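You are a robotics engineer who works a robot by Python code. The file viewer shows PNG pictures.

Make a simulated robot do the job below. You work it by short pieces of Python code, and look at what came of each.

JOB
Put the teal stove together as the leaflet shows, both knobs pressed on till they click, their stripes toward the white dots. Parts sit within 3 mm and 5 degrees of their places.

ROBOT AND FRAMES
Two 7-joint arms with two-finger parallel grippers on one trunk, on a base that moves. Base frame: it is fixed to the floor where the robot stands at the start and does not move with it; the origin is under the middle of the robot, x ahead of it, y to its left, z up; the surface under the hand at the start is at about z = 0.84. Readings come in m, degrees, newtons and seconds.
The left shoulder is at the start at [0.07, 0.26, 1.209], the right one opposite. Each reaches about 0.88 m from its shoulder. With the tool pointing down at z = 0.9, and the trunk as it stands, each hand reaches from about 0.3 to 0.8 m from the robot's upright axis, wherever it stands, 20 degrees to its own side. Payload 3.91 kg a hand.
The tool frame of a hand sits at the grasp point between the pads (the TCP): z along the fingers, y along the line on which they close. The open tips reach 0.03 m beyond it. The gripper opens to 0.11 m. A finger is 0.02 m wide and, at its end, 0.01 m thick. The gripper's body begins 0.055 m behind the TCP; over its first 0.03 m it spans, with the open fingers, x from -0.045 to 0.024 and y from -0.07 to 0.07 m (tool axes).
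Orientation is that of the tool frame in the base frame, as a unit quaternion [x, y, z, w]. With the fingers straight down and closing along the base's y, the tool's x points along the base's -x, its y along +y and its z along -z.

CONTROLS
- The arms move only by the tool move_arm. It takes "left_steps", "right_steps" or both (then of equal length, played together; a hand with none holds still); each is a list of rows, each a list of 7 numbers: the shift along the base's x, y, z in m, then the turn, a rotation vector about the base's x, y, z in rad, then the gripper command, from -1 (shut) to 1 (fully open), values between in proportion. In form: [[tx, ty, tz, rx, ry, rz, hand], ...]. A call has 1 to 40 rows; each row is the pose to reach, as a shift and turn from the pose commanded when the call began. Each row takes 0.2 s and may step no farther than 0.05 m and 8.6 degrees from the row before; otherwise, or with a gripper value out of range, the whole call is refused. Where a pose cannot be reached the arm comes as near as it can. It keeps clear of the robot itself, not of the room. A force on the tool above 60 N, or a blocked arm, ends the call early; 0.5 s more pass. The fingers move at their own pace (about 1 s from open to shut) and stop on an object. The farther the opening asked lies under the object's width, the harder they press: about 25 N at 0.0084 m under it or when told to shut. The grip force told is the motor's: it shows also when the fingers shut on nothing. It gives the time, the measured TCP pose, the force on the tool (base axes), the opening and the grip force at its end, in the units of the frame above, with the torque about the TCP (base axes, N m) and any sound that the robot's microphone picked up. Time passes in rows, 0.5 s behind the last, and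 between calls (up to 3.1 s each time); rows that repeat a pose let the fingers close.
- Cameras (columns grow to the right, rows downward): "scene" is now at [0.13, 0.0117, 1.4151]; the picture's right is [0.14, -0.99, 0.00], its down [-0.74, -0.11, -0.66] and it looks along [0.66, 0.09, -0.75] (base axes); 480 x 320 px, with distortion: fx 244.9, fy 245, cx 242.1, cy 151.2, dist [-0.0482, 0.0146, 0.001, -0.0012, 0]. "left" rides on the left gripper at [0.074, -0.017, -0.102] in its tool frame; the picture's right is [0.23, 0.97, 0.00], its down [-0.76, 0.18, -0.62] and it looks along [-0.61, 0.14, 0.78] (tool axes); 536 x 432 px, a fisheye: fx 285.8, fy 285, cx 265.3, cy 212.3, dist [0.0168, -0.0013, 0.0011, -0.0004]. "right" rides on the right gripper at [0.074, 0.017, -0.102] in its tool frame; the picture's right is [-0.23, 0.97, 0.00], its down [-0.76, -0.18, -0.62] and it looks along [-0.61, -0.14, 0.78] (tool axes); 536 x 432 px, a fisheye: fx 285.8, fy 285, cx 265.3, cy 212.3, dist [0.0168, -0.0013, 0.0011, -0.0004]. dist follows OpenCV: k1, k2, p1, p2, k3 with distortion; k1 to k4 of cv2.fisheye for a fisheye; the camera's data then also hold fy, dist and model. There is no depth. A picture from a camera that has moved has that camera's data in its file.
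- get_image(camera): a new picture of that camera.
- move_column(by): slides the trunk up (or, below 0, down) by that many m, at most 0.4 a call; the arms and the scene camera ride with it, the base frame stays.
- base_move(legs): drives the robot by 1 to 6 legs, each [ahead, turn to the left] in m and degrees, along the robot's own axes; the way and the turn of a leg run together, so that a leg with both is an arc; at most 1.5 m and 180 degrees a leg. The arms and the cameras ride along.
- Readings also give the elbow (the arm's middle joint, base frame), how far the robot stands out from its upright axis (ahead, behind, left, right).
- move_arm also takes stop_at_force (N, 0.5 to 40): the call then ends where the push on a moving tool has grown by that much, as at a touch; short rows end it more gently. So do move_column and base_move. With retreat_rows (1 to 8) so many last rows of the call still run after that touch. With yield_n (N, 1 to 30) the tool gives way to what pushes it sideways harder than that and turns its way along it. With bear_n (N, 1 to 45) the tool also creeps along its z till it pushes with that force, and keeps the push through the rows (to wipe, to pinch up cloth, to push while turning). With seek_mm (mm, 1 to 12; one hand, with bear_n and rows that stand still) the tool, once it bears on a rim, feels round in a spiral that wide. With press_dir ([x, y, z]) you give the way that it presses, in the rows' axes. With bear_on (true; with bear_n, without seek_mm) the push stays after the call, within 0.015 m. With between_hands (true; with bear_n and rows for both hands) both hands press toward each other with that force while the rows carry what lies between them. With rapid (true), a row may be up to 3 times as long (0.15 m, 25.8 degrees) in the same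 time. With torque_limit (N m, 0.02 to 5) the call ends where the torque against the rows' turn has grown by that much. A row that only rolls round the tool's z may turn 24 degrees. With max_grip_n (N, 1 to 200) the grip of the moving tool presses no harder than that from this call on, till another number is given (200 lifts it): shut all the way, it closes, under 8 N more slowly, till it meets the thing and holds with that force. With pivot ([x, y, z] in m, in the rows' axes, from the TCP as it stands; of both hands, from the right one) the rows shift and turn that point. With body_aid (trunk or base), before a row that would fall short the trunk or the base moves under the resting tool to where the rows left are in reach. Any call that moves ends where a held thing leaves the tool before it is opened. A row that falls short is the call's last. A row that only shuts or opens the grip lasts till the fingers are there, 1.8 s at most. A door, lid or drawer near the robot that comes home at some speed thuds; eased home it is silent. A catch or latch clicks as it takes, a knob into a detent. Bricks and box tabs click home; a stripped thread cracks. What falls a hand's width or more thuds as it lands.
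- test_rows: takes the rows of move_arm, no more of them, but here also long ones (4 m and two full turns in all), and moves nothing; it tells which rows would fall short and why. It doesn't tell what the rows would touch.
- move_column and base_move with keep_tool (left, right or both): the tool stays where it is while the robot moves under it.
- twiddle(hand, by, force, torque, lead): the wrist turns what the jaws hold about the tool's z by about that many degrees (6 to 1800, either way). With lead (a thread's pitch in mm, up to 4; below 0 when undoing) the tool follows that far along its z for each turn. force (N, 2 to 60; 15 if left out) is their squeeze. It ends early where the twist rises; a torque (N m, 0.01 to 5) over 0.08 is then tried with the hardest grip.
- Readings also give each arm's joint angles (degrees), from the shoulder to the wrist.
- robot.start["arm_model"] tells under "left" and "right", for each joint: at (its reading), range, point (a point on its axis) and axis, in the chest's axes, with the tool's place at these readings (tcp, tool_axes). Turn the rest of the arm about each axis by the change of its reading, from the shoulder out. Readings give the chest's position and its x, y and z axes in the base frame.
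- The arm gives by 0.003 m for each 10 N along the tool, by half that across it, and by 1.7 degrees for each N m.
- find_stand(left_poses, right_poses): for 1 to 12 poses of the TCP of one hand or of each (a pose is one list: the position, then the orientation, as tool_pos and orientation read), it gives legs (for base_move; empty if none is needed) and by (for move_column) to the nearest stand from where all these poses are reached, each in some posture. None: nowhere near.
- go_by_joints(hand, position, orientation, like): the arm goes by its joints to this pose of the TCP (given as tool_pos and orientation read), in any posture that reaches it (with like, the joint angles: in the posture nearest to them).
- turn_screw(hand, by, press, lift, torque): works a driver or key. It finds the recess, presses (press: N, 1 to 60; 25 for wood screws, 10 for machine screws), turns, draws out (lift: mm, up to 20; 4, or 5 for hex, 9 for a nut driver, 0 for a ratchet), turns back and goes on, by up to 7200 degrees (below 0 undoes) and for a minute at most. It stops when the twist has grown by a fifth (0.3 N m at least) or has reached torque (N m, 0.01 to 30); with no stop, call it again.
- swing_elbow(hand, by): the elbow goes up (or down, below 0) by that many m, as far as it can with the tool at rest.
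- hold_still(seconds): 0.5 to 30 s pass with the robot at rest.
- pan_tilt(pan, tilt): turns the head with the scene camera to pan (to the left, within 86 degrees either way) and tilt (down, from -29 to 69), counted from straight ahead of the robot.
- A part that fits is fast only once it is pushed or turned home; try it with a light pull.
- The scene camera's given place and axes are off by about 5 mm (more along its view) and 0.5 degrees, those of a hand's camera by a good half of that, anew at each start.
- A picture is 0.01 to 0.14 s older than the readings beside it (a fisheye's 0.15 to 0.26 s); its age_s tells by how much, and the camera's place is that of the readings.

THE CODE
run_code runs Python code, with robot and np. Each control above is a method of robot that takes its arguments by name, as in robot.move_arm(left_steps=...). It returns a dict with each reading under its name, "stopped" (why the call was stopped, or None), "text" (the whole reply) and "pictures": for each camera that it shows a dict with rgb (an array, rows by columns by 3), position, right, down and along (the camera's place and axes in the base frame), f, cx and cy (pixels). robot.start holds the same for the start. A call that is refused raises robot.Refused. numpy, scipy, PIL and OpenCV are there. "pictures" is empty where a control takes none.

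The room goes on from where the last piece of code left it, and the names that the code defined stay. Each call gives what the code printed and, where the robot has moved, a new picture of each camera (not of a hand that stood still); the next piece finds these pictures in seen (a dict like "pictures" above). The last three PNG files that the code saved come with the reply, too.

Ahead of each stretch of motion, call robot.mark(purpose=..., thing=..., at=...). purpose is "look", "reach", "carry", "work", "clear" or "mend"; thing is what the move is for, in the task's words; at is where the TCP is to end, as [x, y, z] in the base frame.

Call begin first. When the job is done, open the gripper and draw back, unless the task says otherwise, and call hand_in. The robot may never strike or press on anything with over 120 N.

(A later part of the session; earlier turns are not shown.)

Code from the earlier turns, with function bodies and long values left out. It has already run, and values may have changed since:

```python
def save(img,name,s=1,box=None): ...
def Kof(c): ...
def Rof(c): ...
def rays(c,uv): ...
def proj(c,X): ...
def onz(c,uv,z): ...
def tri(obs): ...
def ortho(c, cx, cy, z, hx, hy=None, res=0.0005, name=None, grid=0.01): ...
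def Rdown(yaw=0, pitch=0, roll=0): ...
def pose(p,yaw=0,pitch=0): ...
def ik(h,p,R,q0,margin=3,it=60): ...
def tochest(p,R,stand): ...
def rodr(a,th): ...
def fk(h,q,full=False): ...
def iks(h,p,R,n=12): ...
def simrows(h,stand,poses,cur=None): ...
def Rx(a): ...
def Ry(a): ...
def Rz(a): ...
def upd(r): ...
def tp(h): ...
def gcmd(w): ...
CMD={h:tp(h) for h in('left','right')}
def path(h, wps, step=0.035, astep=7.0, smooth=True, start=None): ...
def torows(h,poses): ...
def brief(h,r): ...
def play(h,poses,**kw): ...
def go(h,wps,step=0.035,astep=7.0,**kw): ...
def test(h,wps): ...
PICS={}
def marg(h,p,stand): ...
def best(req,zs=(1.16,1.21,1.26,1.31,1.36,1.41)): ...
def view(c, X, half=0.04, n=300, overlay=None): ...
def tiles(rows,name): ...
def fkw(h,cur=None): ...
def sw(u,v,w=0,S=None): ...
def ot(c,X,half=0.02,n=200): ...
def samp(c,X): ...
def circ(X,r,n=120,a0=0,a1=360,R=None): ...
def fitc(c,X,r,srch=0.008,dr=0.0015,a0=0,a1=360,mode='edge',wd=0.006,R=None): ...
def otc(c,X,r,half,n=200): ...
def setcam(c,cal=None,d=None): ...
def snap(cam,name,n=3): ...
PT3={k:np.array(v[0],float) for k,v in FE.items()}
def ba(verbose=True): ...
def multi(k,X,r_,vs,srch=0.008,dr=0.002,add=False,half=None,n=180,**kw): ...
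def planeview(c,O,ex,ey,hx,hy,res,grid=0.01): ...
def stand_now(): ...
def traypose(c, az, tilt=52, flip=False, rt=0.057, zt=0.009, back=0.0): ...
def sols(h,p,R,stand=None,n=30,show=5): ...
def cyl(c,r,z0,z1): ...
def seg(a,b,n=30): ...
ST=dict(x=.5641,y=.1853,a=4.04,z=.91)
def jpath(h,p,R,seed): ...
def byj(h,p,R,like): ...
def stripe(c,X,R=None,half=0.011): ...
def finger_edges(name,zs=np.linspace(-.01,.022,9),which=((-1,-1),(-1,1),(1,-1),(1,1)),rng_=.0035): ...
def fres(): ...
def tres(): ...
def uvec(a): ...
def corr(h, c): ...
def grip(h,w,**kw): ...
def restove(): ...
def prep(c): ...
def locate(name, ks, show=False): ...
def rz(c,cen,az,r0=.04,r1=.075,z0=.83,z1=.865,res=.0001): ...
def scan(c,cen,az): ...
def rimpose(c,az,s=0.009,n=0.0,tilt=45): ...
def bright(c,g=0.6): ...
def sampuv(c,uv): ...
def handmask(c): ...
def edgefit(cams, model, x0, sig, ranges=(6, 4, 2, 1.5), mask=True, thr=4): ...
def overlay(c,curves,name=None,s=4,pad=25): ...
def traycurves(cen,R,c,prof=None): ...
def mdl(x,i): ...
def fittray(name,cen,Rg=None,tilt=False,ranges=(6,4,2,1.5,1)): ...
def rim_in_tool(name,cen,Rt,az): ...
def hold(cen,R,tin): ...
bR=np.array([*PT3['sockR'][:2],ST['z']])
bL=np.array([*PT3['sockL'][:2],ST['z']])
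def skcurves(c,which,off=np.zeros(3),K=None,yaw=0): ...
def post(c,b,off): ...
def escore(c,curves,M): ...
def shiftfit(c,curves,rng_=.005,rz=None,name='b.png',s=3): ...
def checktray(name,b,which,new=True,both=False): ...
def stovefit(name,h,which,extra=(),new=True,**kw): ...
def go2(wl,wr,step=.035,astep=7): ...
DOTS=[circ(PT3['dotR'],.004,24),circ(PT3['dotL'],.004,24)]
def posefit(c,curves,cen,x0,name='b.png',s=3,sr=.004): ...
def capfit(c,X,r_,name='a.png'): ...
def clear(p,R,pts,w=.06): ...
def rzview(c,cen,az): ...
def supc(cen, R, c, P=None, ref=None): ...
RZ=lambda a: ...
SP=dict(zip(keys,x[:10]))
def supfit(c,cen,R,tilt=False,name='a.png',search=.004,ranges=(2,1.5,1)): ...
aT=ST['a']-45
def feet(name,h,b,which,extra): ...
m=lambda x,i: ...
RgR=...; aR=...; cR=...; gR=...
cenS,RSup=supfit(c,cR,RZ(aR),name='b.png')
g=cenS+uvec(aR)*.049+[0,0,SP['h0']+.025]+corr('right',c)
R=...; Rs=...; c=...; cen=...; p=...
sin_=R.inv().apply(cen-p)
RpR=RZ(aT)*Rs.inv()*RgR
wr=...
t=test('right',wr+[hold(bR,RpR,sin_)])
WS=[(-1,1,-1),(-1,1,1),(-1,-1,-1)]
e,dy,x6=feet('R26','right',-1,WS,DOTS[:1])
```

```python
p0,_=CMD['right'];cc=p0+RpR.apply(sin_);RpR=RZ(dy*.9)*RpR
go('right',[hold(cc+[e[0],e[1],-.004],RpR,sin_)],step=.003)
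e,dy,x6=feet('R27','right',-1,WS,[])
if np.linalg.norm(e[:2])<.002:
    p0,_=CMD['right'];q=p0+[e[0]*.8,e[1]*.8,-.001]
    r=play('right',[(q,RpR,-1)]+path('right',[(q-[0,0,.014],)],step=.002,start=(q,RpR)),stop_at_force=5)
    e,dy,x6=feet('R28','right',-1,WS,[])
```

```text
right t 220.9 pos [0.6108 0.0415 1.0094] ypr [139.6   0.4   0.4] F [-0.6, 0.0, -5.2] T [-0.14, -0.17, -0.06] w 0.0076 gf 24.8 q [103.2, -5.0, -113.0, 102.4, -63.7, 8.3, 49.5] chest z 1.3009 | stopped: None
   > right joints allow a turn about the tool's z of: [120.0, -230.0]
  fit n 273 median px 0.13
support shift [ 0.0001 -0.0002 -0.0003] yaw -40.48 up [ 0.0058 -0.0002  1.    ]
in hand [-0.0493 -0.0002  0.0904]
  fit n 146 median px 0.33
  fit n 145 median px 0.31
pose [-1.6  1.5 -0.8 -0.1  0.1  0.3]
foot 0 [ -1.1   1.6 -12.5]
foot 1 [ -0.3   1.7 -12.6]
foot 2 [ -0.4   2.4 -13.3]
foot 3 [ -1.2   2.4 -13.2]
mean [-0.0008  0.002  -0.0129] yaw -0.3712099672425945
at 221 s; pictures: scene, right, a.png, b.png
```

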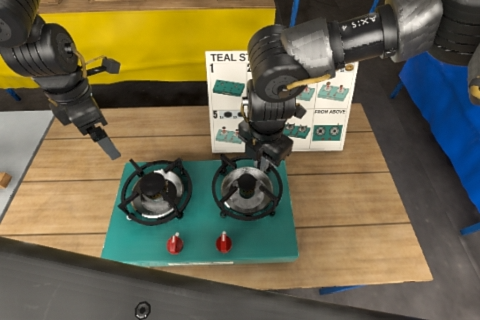

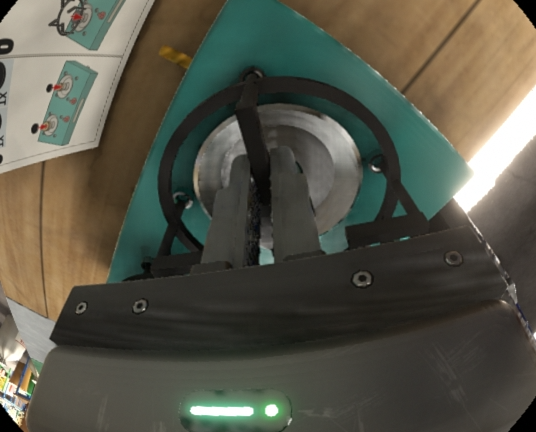

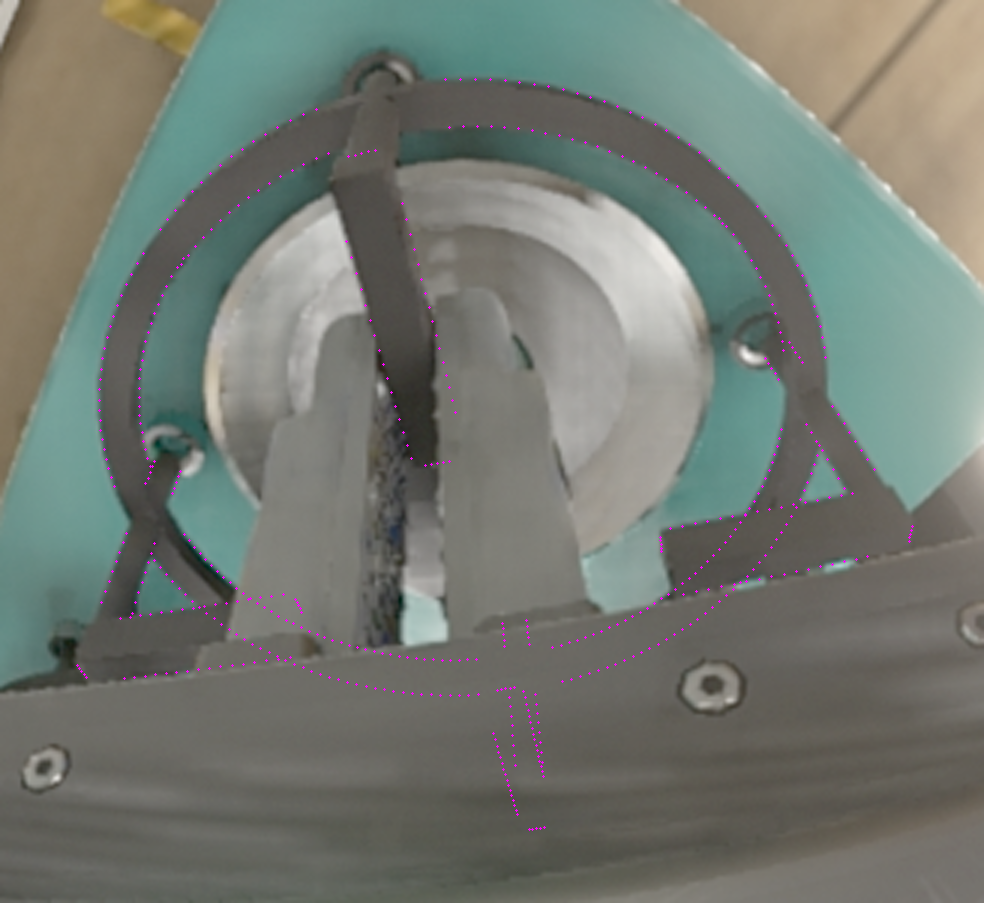

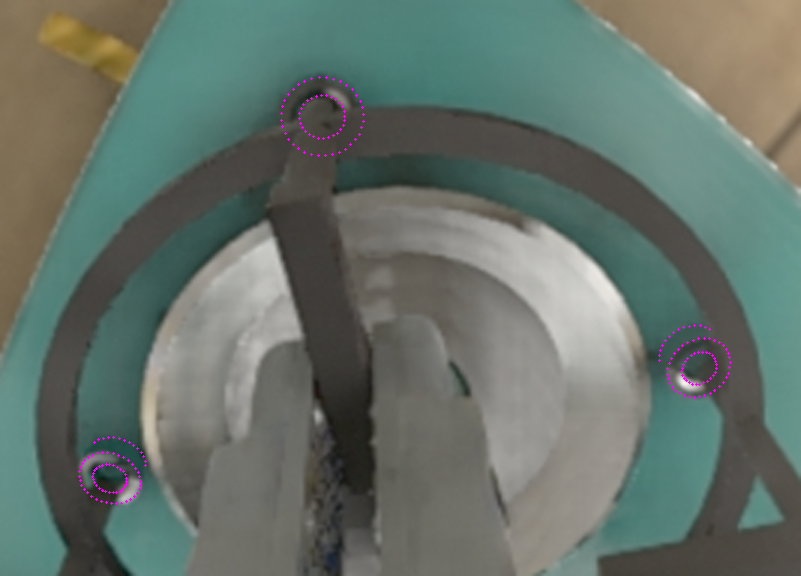

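```python
e,dy,x6=feet('R28','right',-1,WS,[])
S14=snap('scene','S14',6);cenL,RsL=supfit(S14,bL,RZ(aT),name=None,search=0,ranges=(2,1.5,1));cenR,RsR=supfit(S14,bR+[0,0,.012],RZ(aT),name='c.png',search=0,ranges=(2,1.5,1))
```

```text
fit n 274 median px 0.13
support shift [ 0.0001 -0.0002 -0.0003] yaw -40.49 up [0.0054 0.0001 1.    ]
in hand [-0.0493 -0.0002  0.0904]
  fit n 156 median px 0.41
  fit n 149 median px 0.29
pose [-1.7  1.6 -1.1 -0.1  0.   0.7]
foot 0 [ -1.2   1.7 -12.7]
foot 1 [ -0.5   1.8 -12.8]
foot 2 [ -0.5   2.5 -13.4]
foot 3 [ -1.2   2.4 -13.4]
mean [-0.0008  0.0021 -0.0131] yaw -0.3423753254937193
  fit n 549 median px 0.25
support shift [ 0.0003  0.0013 -0.0037] yaw -40.81 up [-0. -0.  1.]
  fit n 534 median px 0.24
support shift [ 0.0001 -0.0003 -0.0019] yaw -40.43 up [0. 0. 1.]
at 221 s; pictures: a.png, b.png, c.png
```

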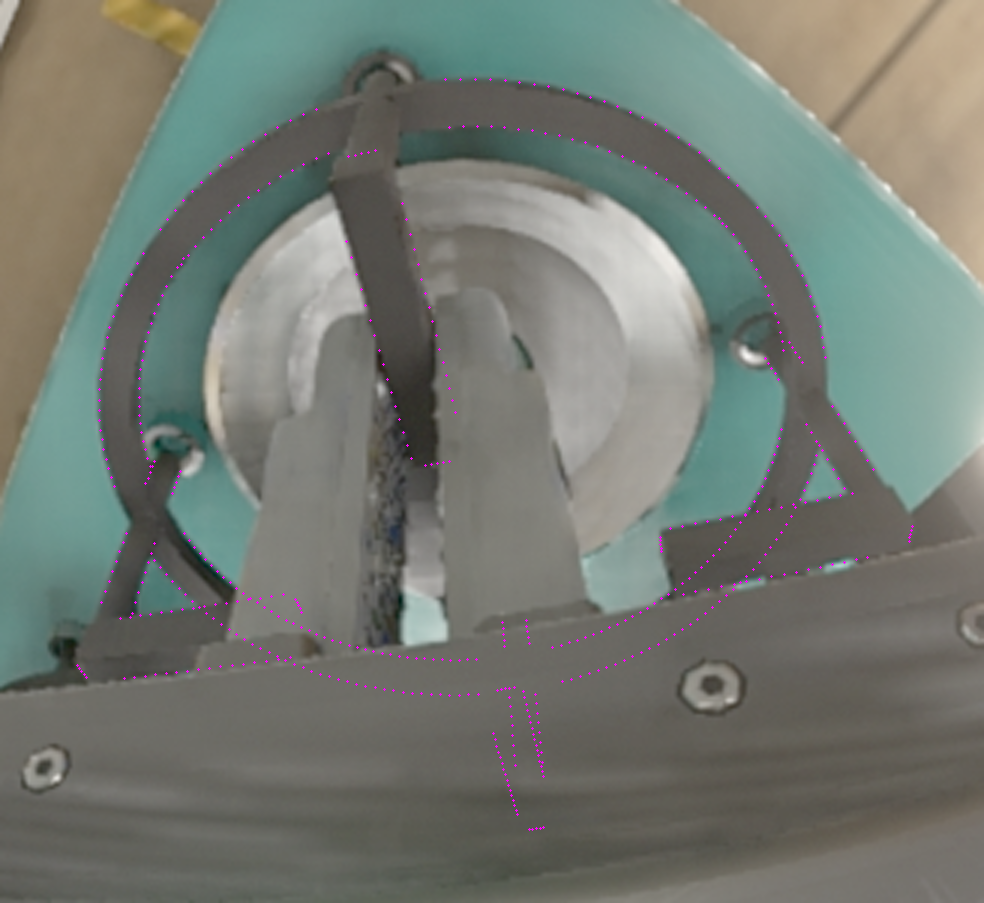

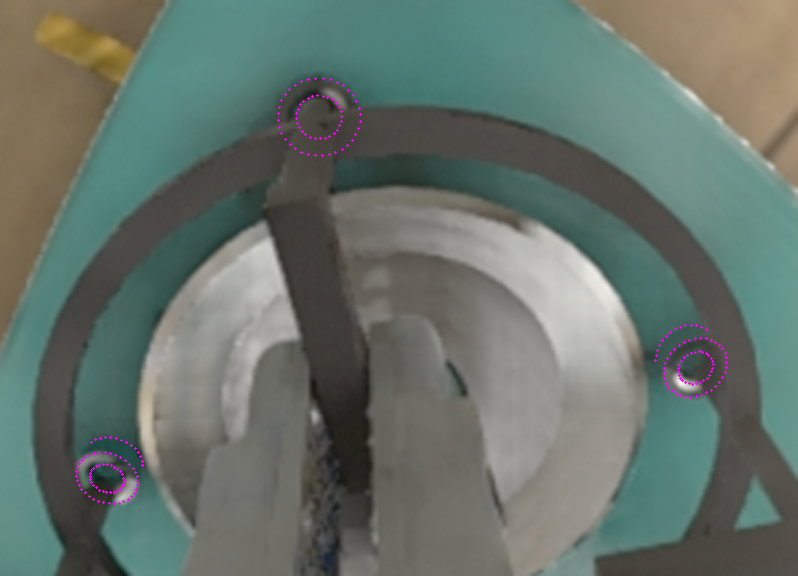

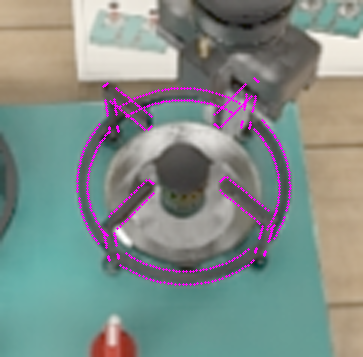

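```python
p0,_=CMD['right'];q=p0+[-.0003,.0016,-.002]
r=play('right',[(q,RpR,-1)]+path('right',[(q-[0,0,.014],)],step=.002,start=(q,RpR)),stop_at_force=5)
e,dy,x6=feet('R29','right',-1,WS,[])
```

```text
right t 223.2 pos [0.6104 0.0444 0.9978] ypr [139.5   0.5   0.3] F [0.4, -0.6, -4.0] T [-0.09, -0.05, -0.06] w 0.0076 gf 25.0 q [101.8, -5.4, -113.6, 101.5, -63.4, 7.3, 49.1] chest z 1.3008 | stopped: stopped in row 9 (right hand): the force on the tool changed by as much as was asked; the commanded pose now lies on the row's line, as far along as the tool got
   > right joints allow a turn about the tool's z of: [120.0, -230.0]
   > stopped in row 9 (right hand): the force on the tool changed by as much as was asked; the commanded pose now lies on the row's line, as far along as the tool got
  fit n 276 median px 0.15
support shift [ 0.0008 -0.0005 -0.0007] yaw -40.57 up [-0.0028  0.003   1.    ]
in hand [-0.0485 -0.0004  0.0908]
  fit n 128 median px 0.36
  fit n 126 median px 0.37
pose [-1.   1.3  0.3  0.1 -0.1  1. ]
foot 0 [-0.7 -0.6 -0.4]
foot 1 [-0.2 -0.6 -0. ]
foot 2 [-0.2 -0.1  0.3]
foot 3 [-0.7 -0.1 -0.1]
mean [-0.0005 -0.0004 -0.0001] yaw -0.24535333523252434
at 223 s; pictures: scene, right, a.png, b.png
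```

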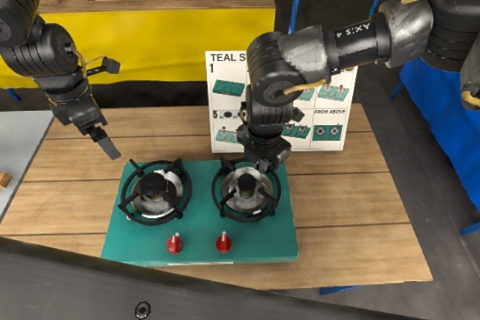

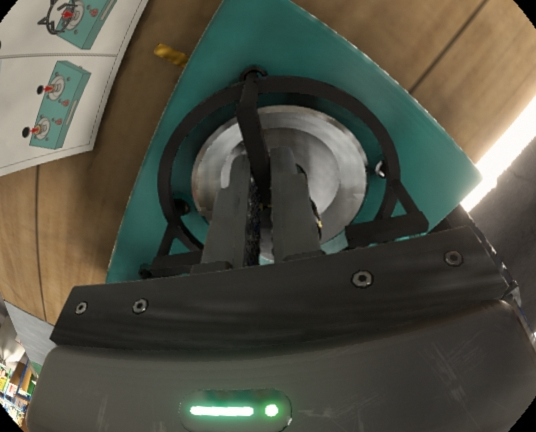

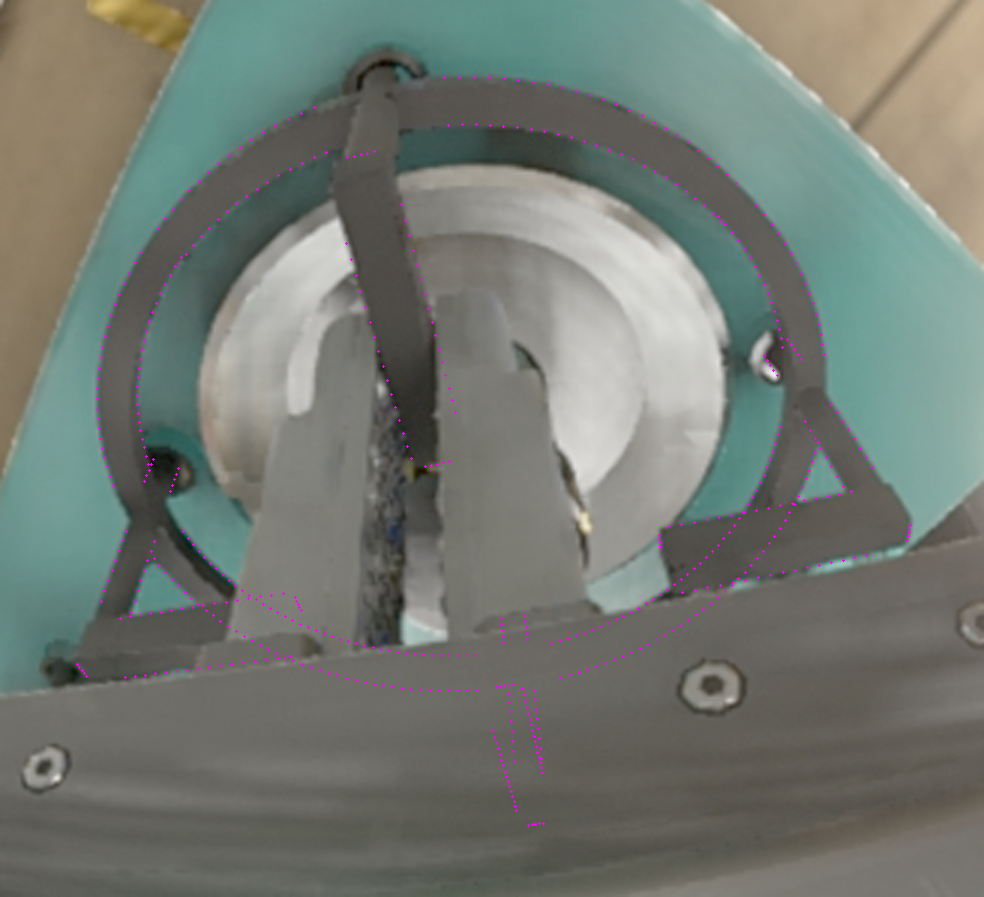

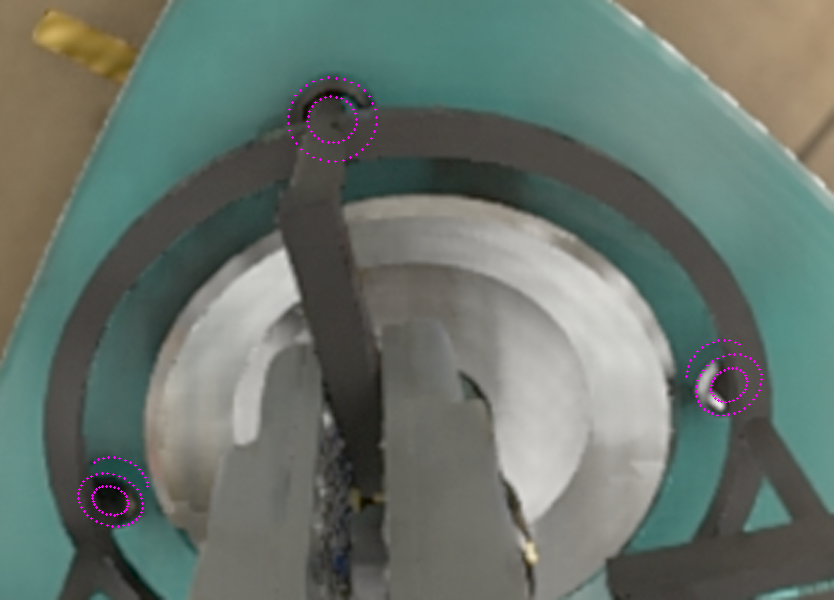

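```python
p0,_=CMD['right'];CMD['right']=(p0,RpR)
wr=[(p0+[0,0,.06],),((.56,-.02,1.15),Rdown(105),.11)]
t=test('right',wr)
robot.mark(purpose='clear',thing='right pan support',at=[.56,-.02,1.15])
grip('right',.026)
if 'short' not in t: go('right',wr,step=.03)
```

```text
every row is in reach
right t 224.1 pos [0.6108 0.0451 0.9977] ypr [139.5   0.5   0.3] F [0.7, 0.6, -0.5] T [0.0, 0.01, -0.01] w 0.0257 gf 0.2 q [101.8, -5.5, -113.6, 101.5, -63.4, 7.2, 49.2] chest z 1.3009 | stopped: None
   > left_mean force: [0.0, -0.03, 0.08]
   > right_mean force: [0.15, -0.12, -1.25]
   > right joints allow a turn about the tool's z of: [120.0, -230.0]
right t 226.1 pos [ 0.5603 -0.0198  1.1515] ypr [105.1   0.1   0.1] F [0.3, 0.8, -0.1] T [-0.01, 0.03, 0.0] w 0.1101 gf 0.0 q [120.0, 8.3, -101.3, 122.8, -67.7, 21.0, 93.3] chest z 1.301 | stopped: None
   > right joints allow a turn about the tool's z of: [80.0, -260.0]
at 226 s; pictures: scene, right
```

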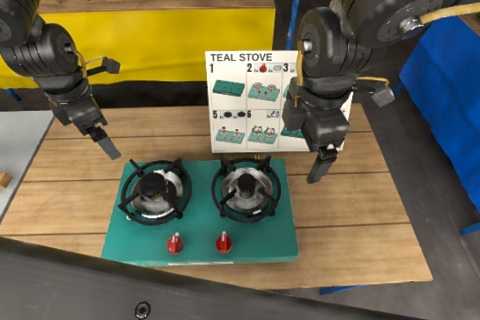

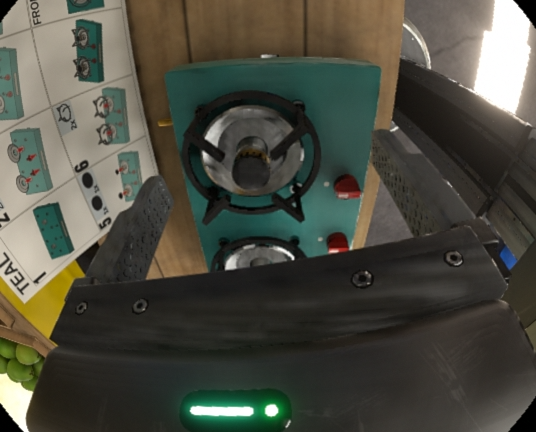

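```python
Rf=snap('right','RF',4);Lf=snap('left','LF',4);Sf=snap('scene','SF',6)
for c,b,B,ro in((Rf,-1,bR,.022),(Lf,1,bL,.03)):
    print('---',c['cam'])
    cen,Rs=supfit(c,B,RZ(aT),True,name=None)
    ct,Rt=fittray('RF' if b<0 else 'LF',cen,tilt=True,ranges=(2,1.5,1));print('tray vs support',ct-cen,Rt.as_rotvec(degrees=True))
    capfit(c,cen+[0,0,.0615],ro,None)
xs=shiftfit(Sf,DOTS+[circ(PT3['colL'],.018,20,120,240),circ(PT3['colR'],.018,20,120,240)],.003,.00001,name=None);print('scene offset',xs)
for B in(bL,bR): supfit(Sf,B,RZ(aT),True,name=None,search=0)
for nm,k in(('R17','colL'),('R8','colR'),('RF','colR'),('LF','colL'),('LF','colR')):
    C,a,sz=stripe(PICS[nm],PT3[k]+uvec(ST['a'])*.0085+[0,0,.0268],half=.01);print(nm,k,'stripe off the dot line',round((a-ST['a']+90)%180-90,1),sz)
save(Sf['rgb'],'a.png',6,(90,130,320,280));save(bright(Rf,.75)['rgb'],'b.png',2.8,(0,0,536,300));save(bright(Lf,.75)['rgb'],'c.png',4,(200,0,536,250))
```

```text
--- right
  fit n 529 median px 0.26
  fit n 523 median px 0.25
support shift [ 0.0012  0.0021 -0.0021] yaw -40.74 up [0.0066 0.0057 1.    ]
  fit n 245 median px 0.23
tray vs support [-0.0004 -0.0024  0.0034] [-0.0097  0.0618 -0.    ]
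  fit n 115 median px 0.25
  fit n 118 median px 0.25
cap shift [-0.0014  0.0007 -0.0005] | with tilt [-0.0014  0.0007 -0.0005] [0.8234 0.1327]
--- left
  fit n 473 median px 0.13
  fit n 473 median px 0.15
support shift [-0.0008 -0.0017 -0.0014] yaw -40.86 up [0.0012 0.0056 1.    ]
  fit n 240 median px 0.2
tray vs support [-0.0005  0.0014  0.0017] [-0.271   0.5454 -0.    ]
  fit n 118 median px 0.24
  fit n 120 median px 0.21
cap shift [0.0018 0.001  0.0026] | with tilt [0.0014 0.0007 0.0018] [0.4734 1.0503]
  fit n 88 median px 0.14
scene offset [-0.0007  0.0008 -0.    ]
  fit n 545 median px 0.23
support shift [ 0.0003  0.0013 -0.0038] yaw -40.8 up [ 0.0018 -0.0029  1.    ]
  fit n 539 median px 0.24
support shift [ 0.0008  0.0017 -0.0026] yaw -40.52 up [-0.0032 -0.0026  1.    ]
R17 colL stripe off the dot line -0.3 [0.0044 0.0147]
R8 colR stripe off the dot line -0.8 [0.0038 0.0138]
RF colR stripe off the dot line -3.6 [0.0063 0.0137]
LF colL stripe off the dot line 0.3 [0.0038 0.0137]
LF colR stripe off the dot line -0.3 [0.0045 0.0143]
at 226 s; pictures: a.png, b.png, c.png
```

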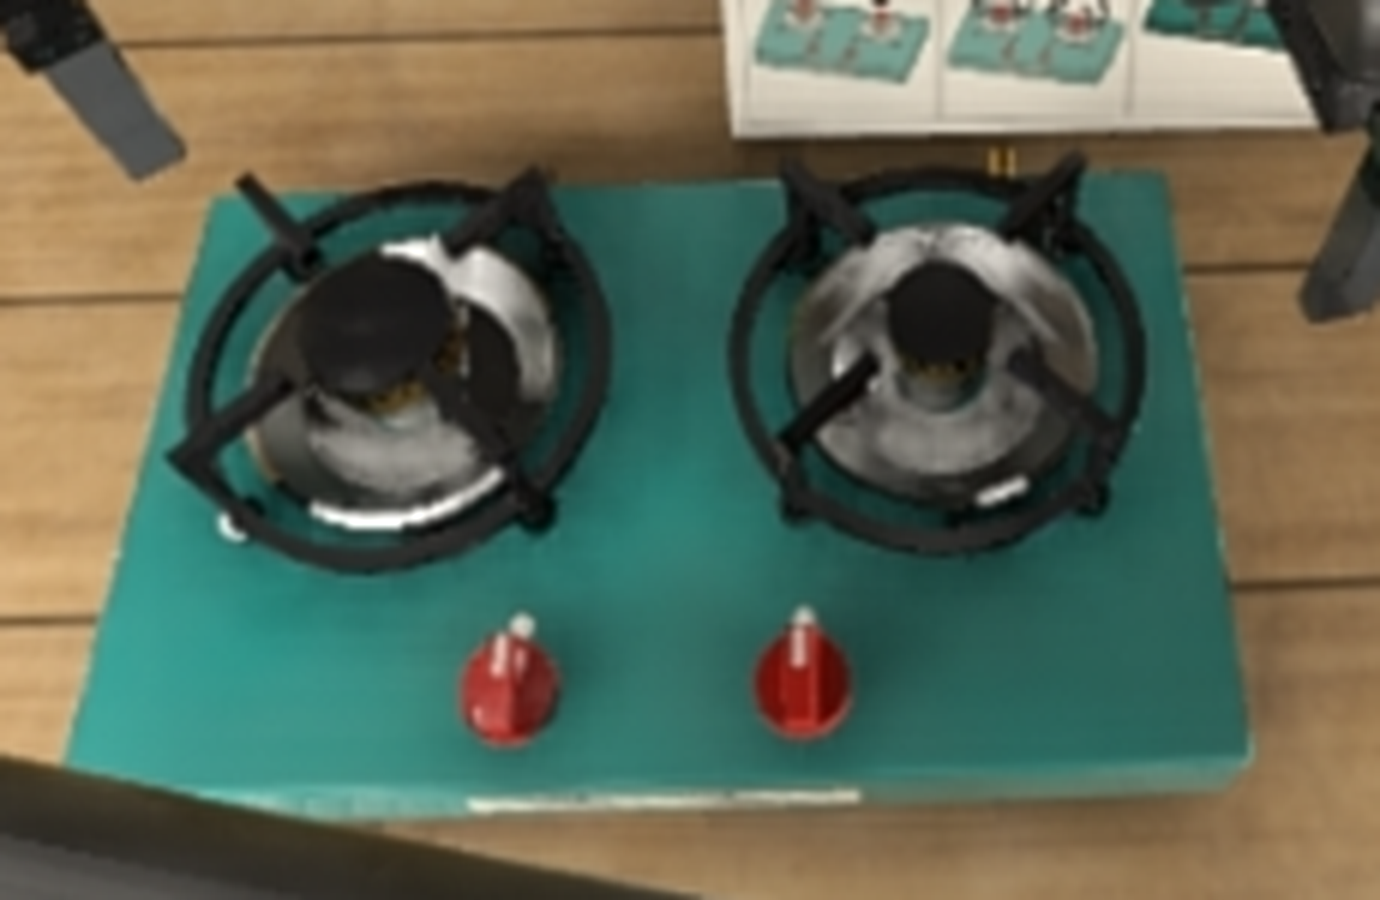

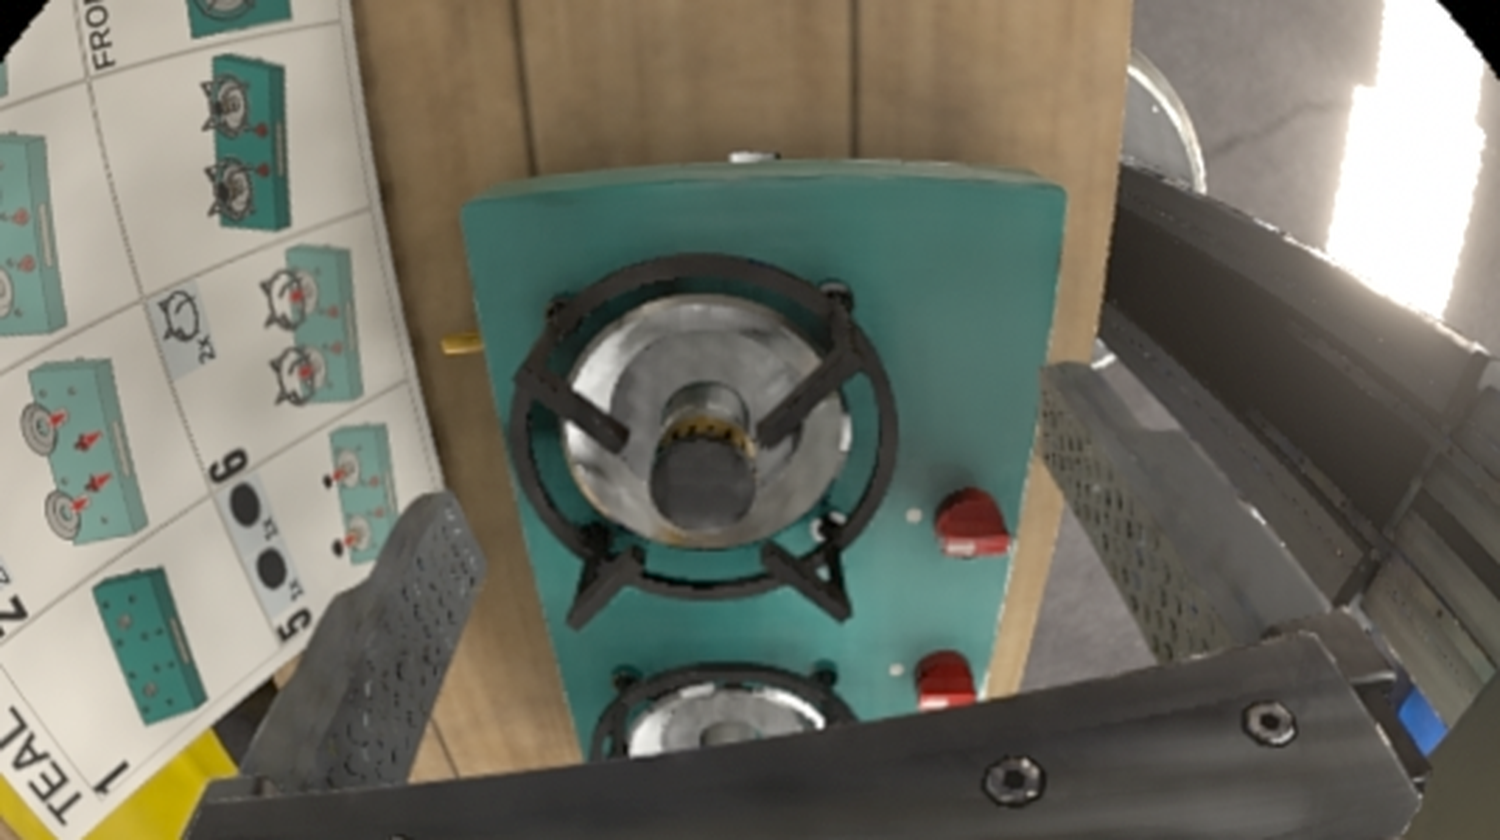

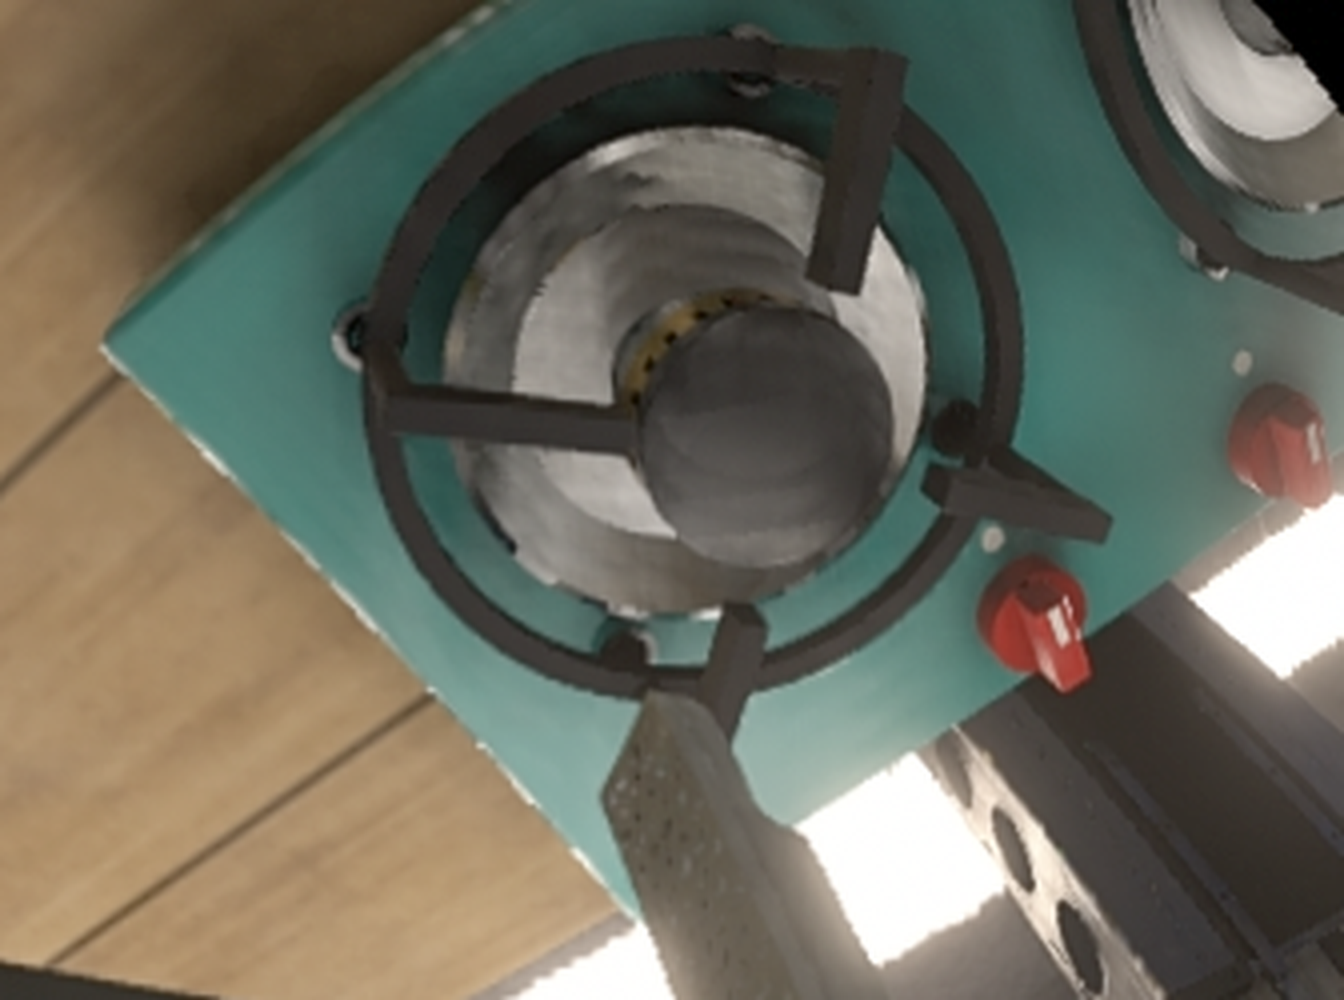

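Request:
hand_in()

```text
Handed in.
```

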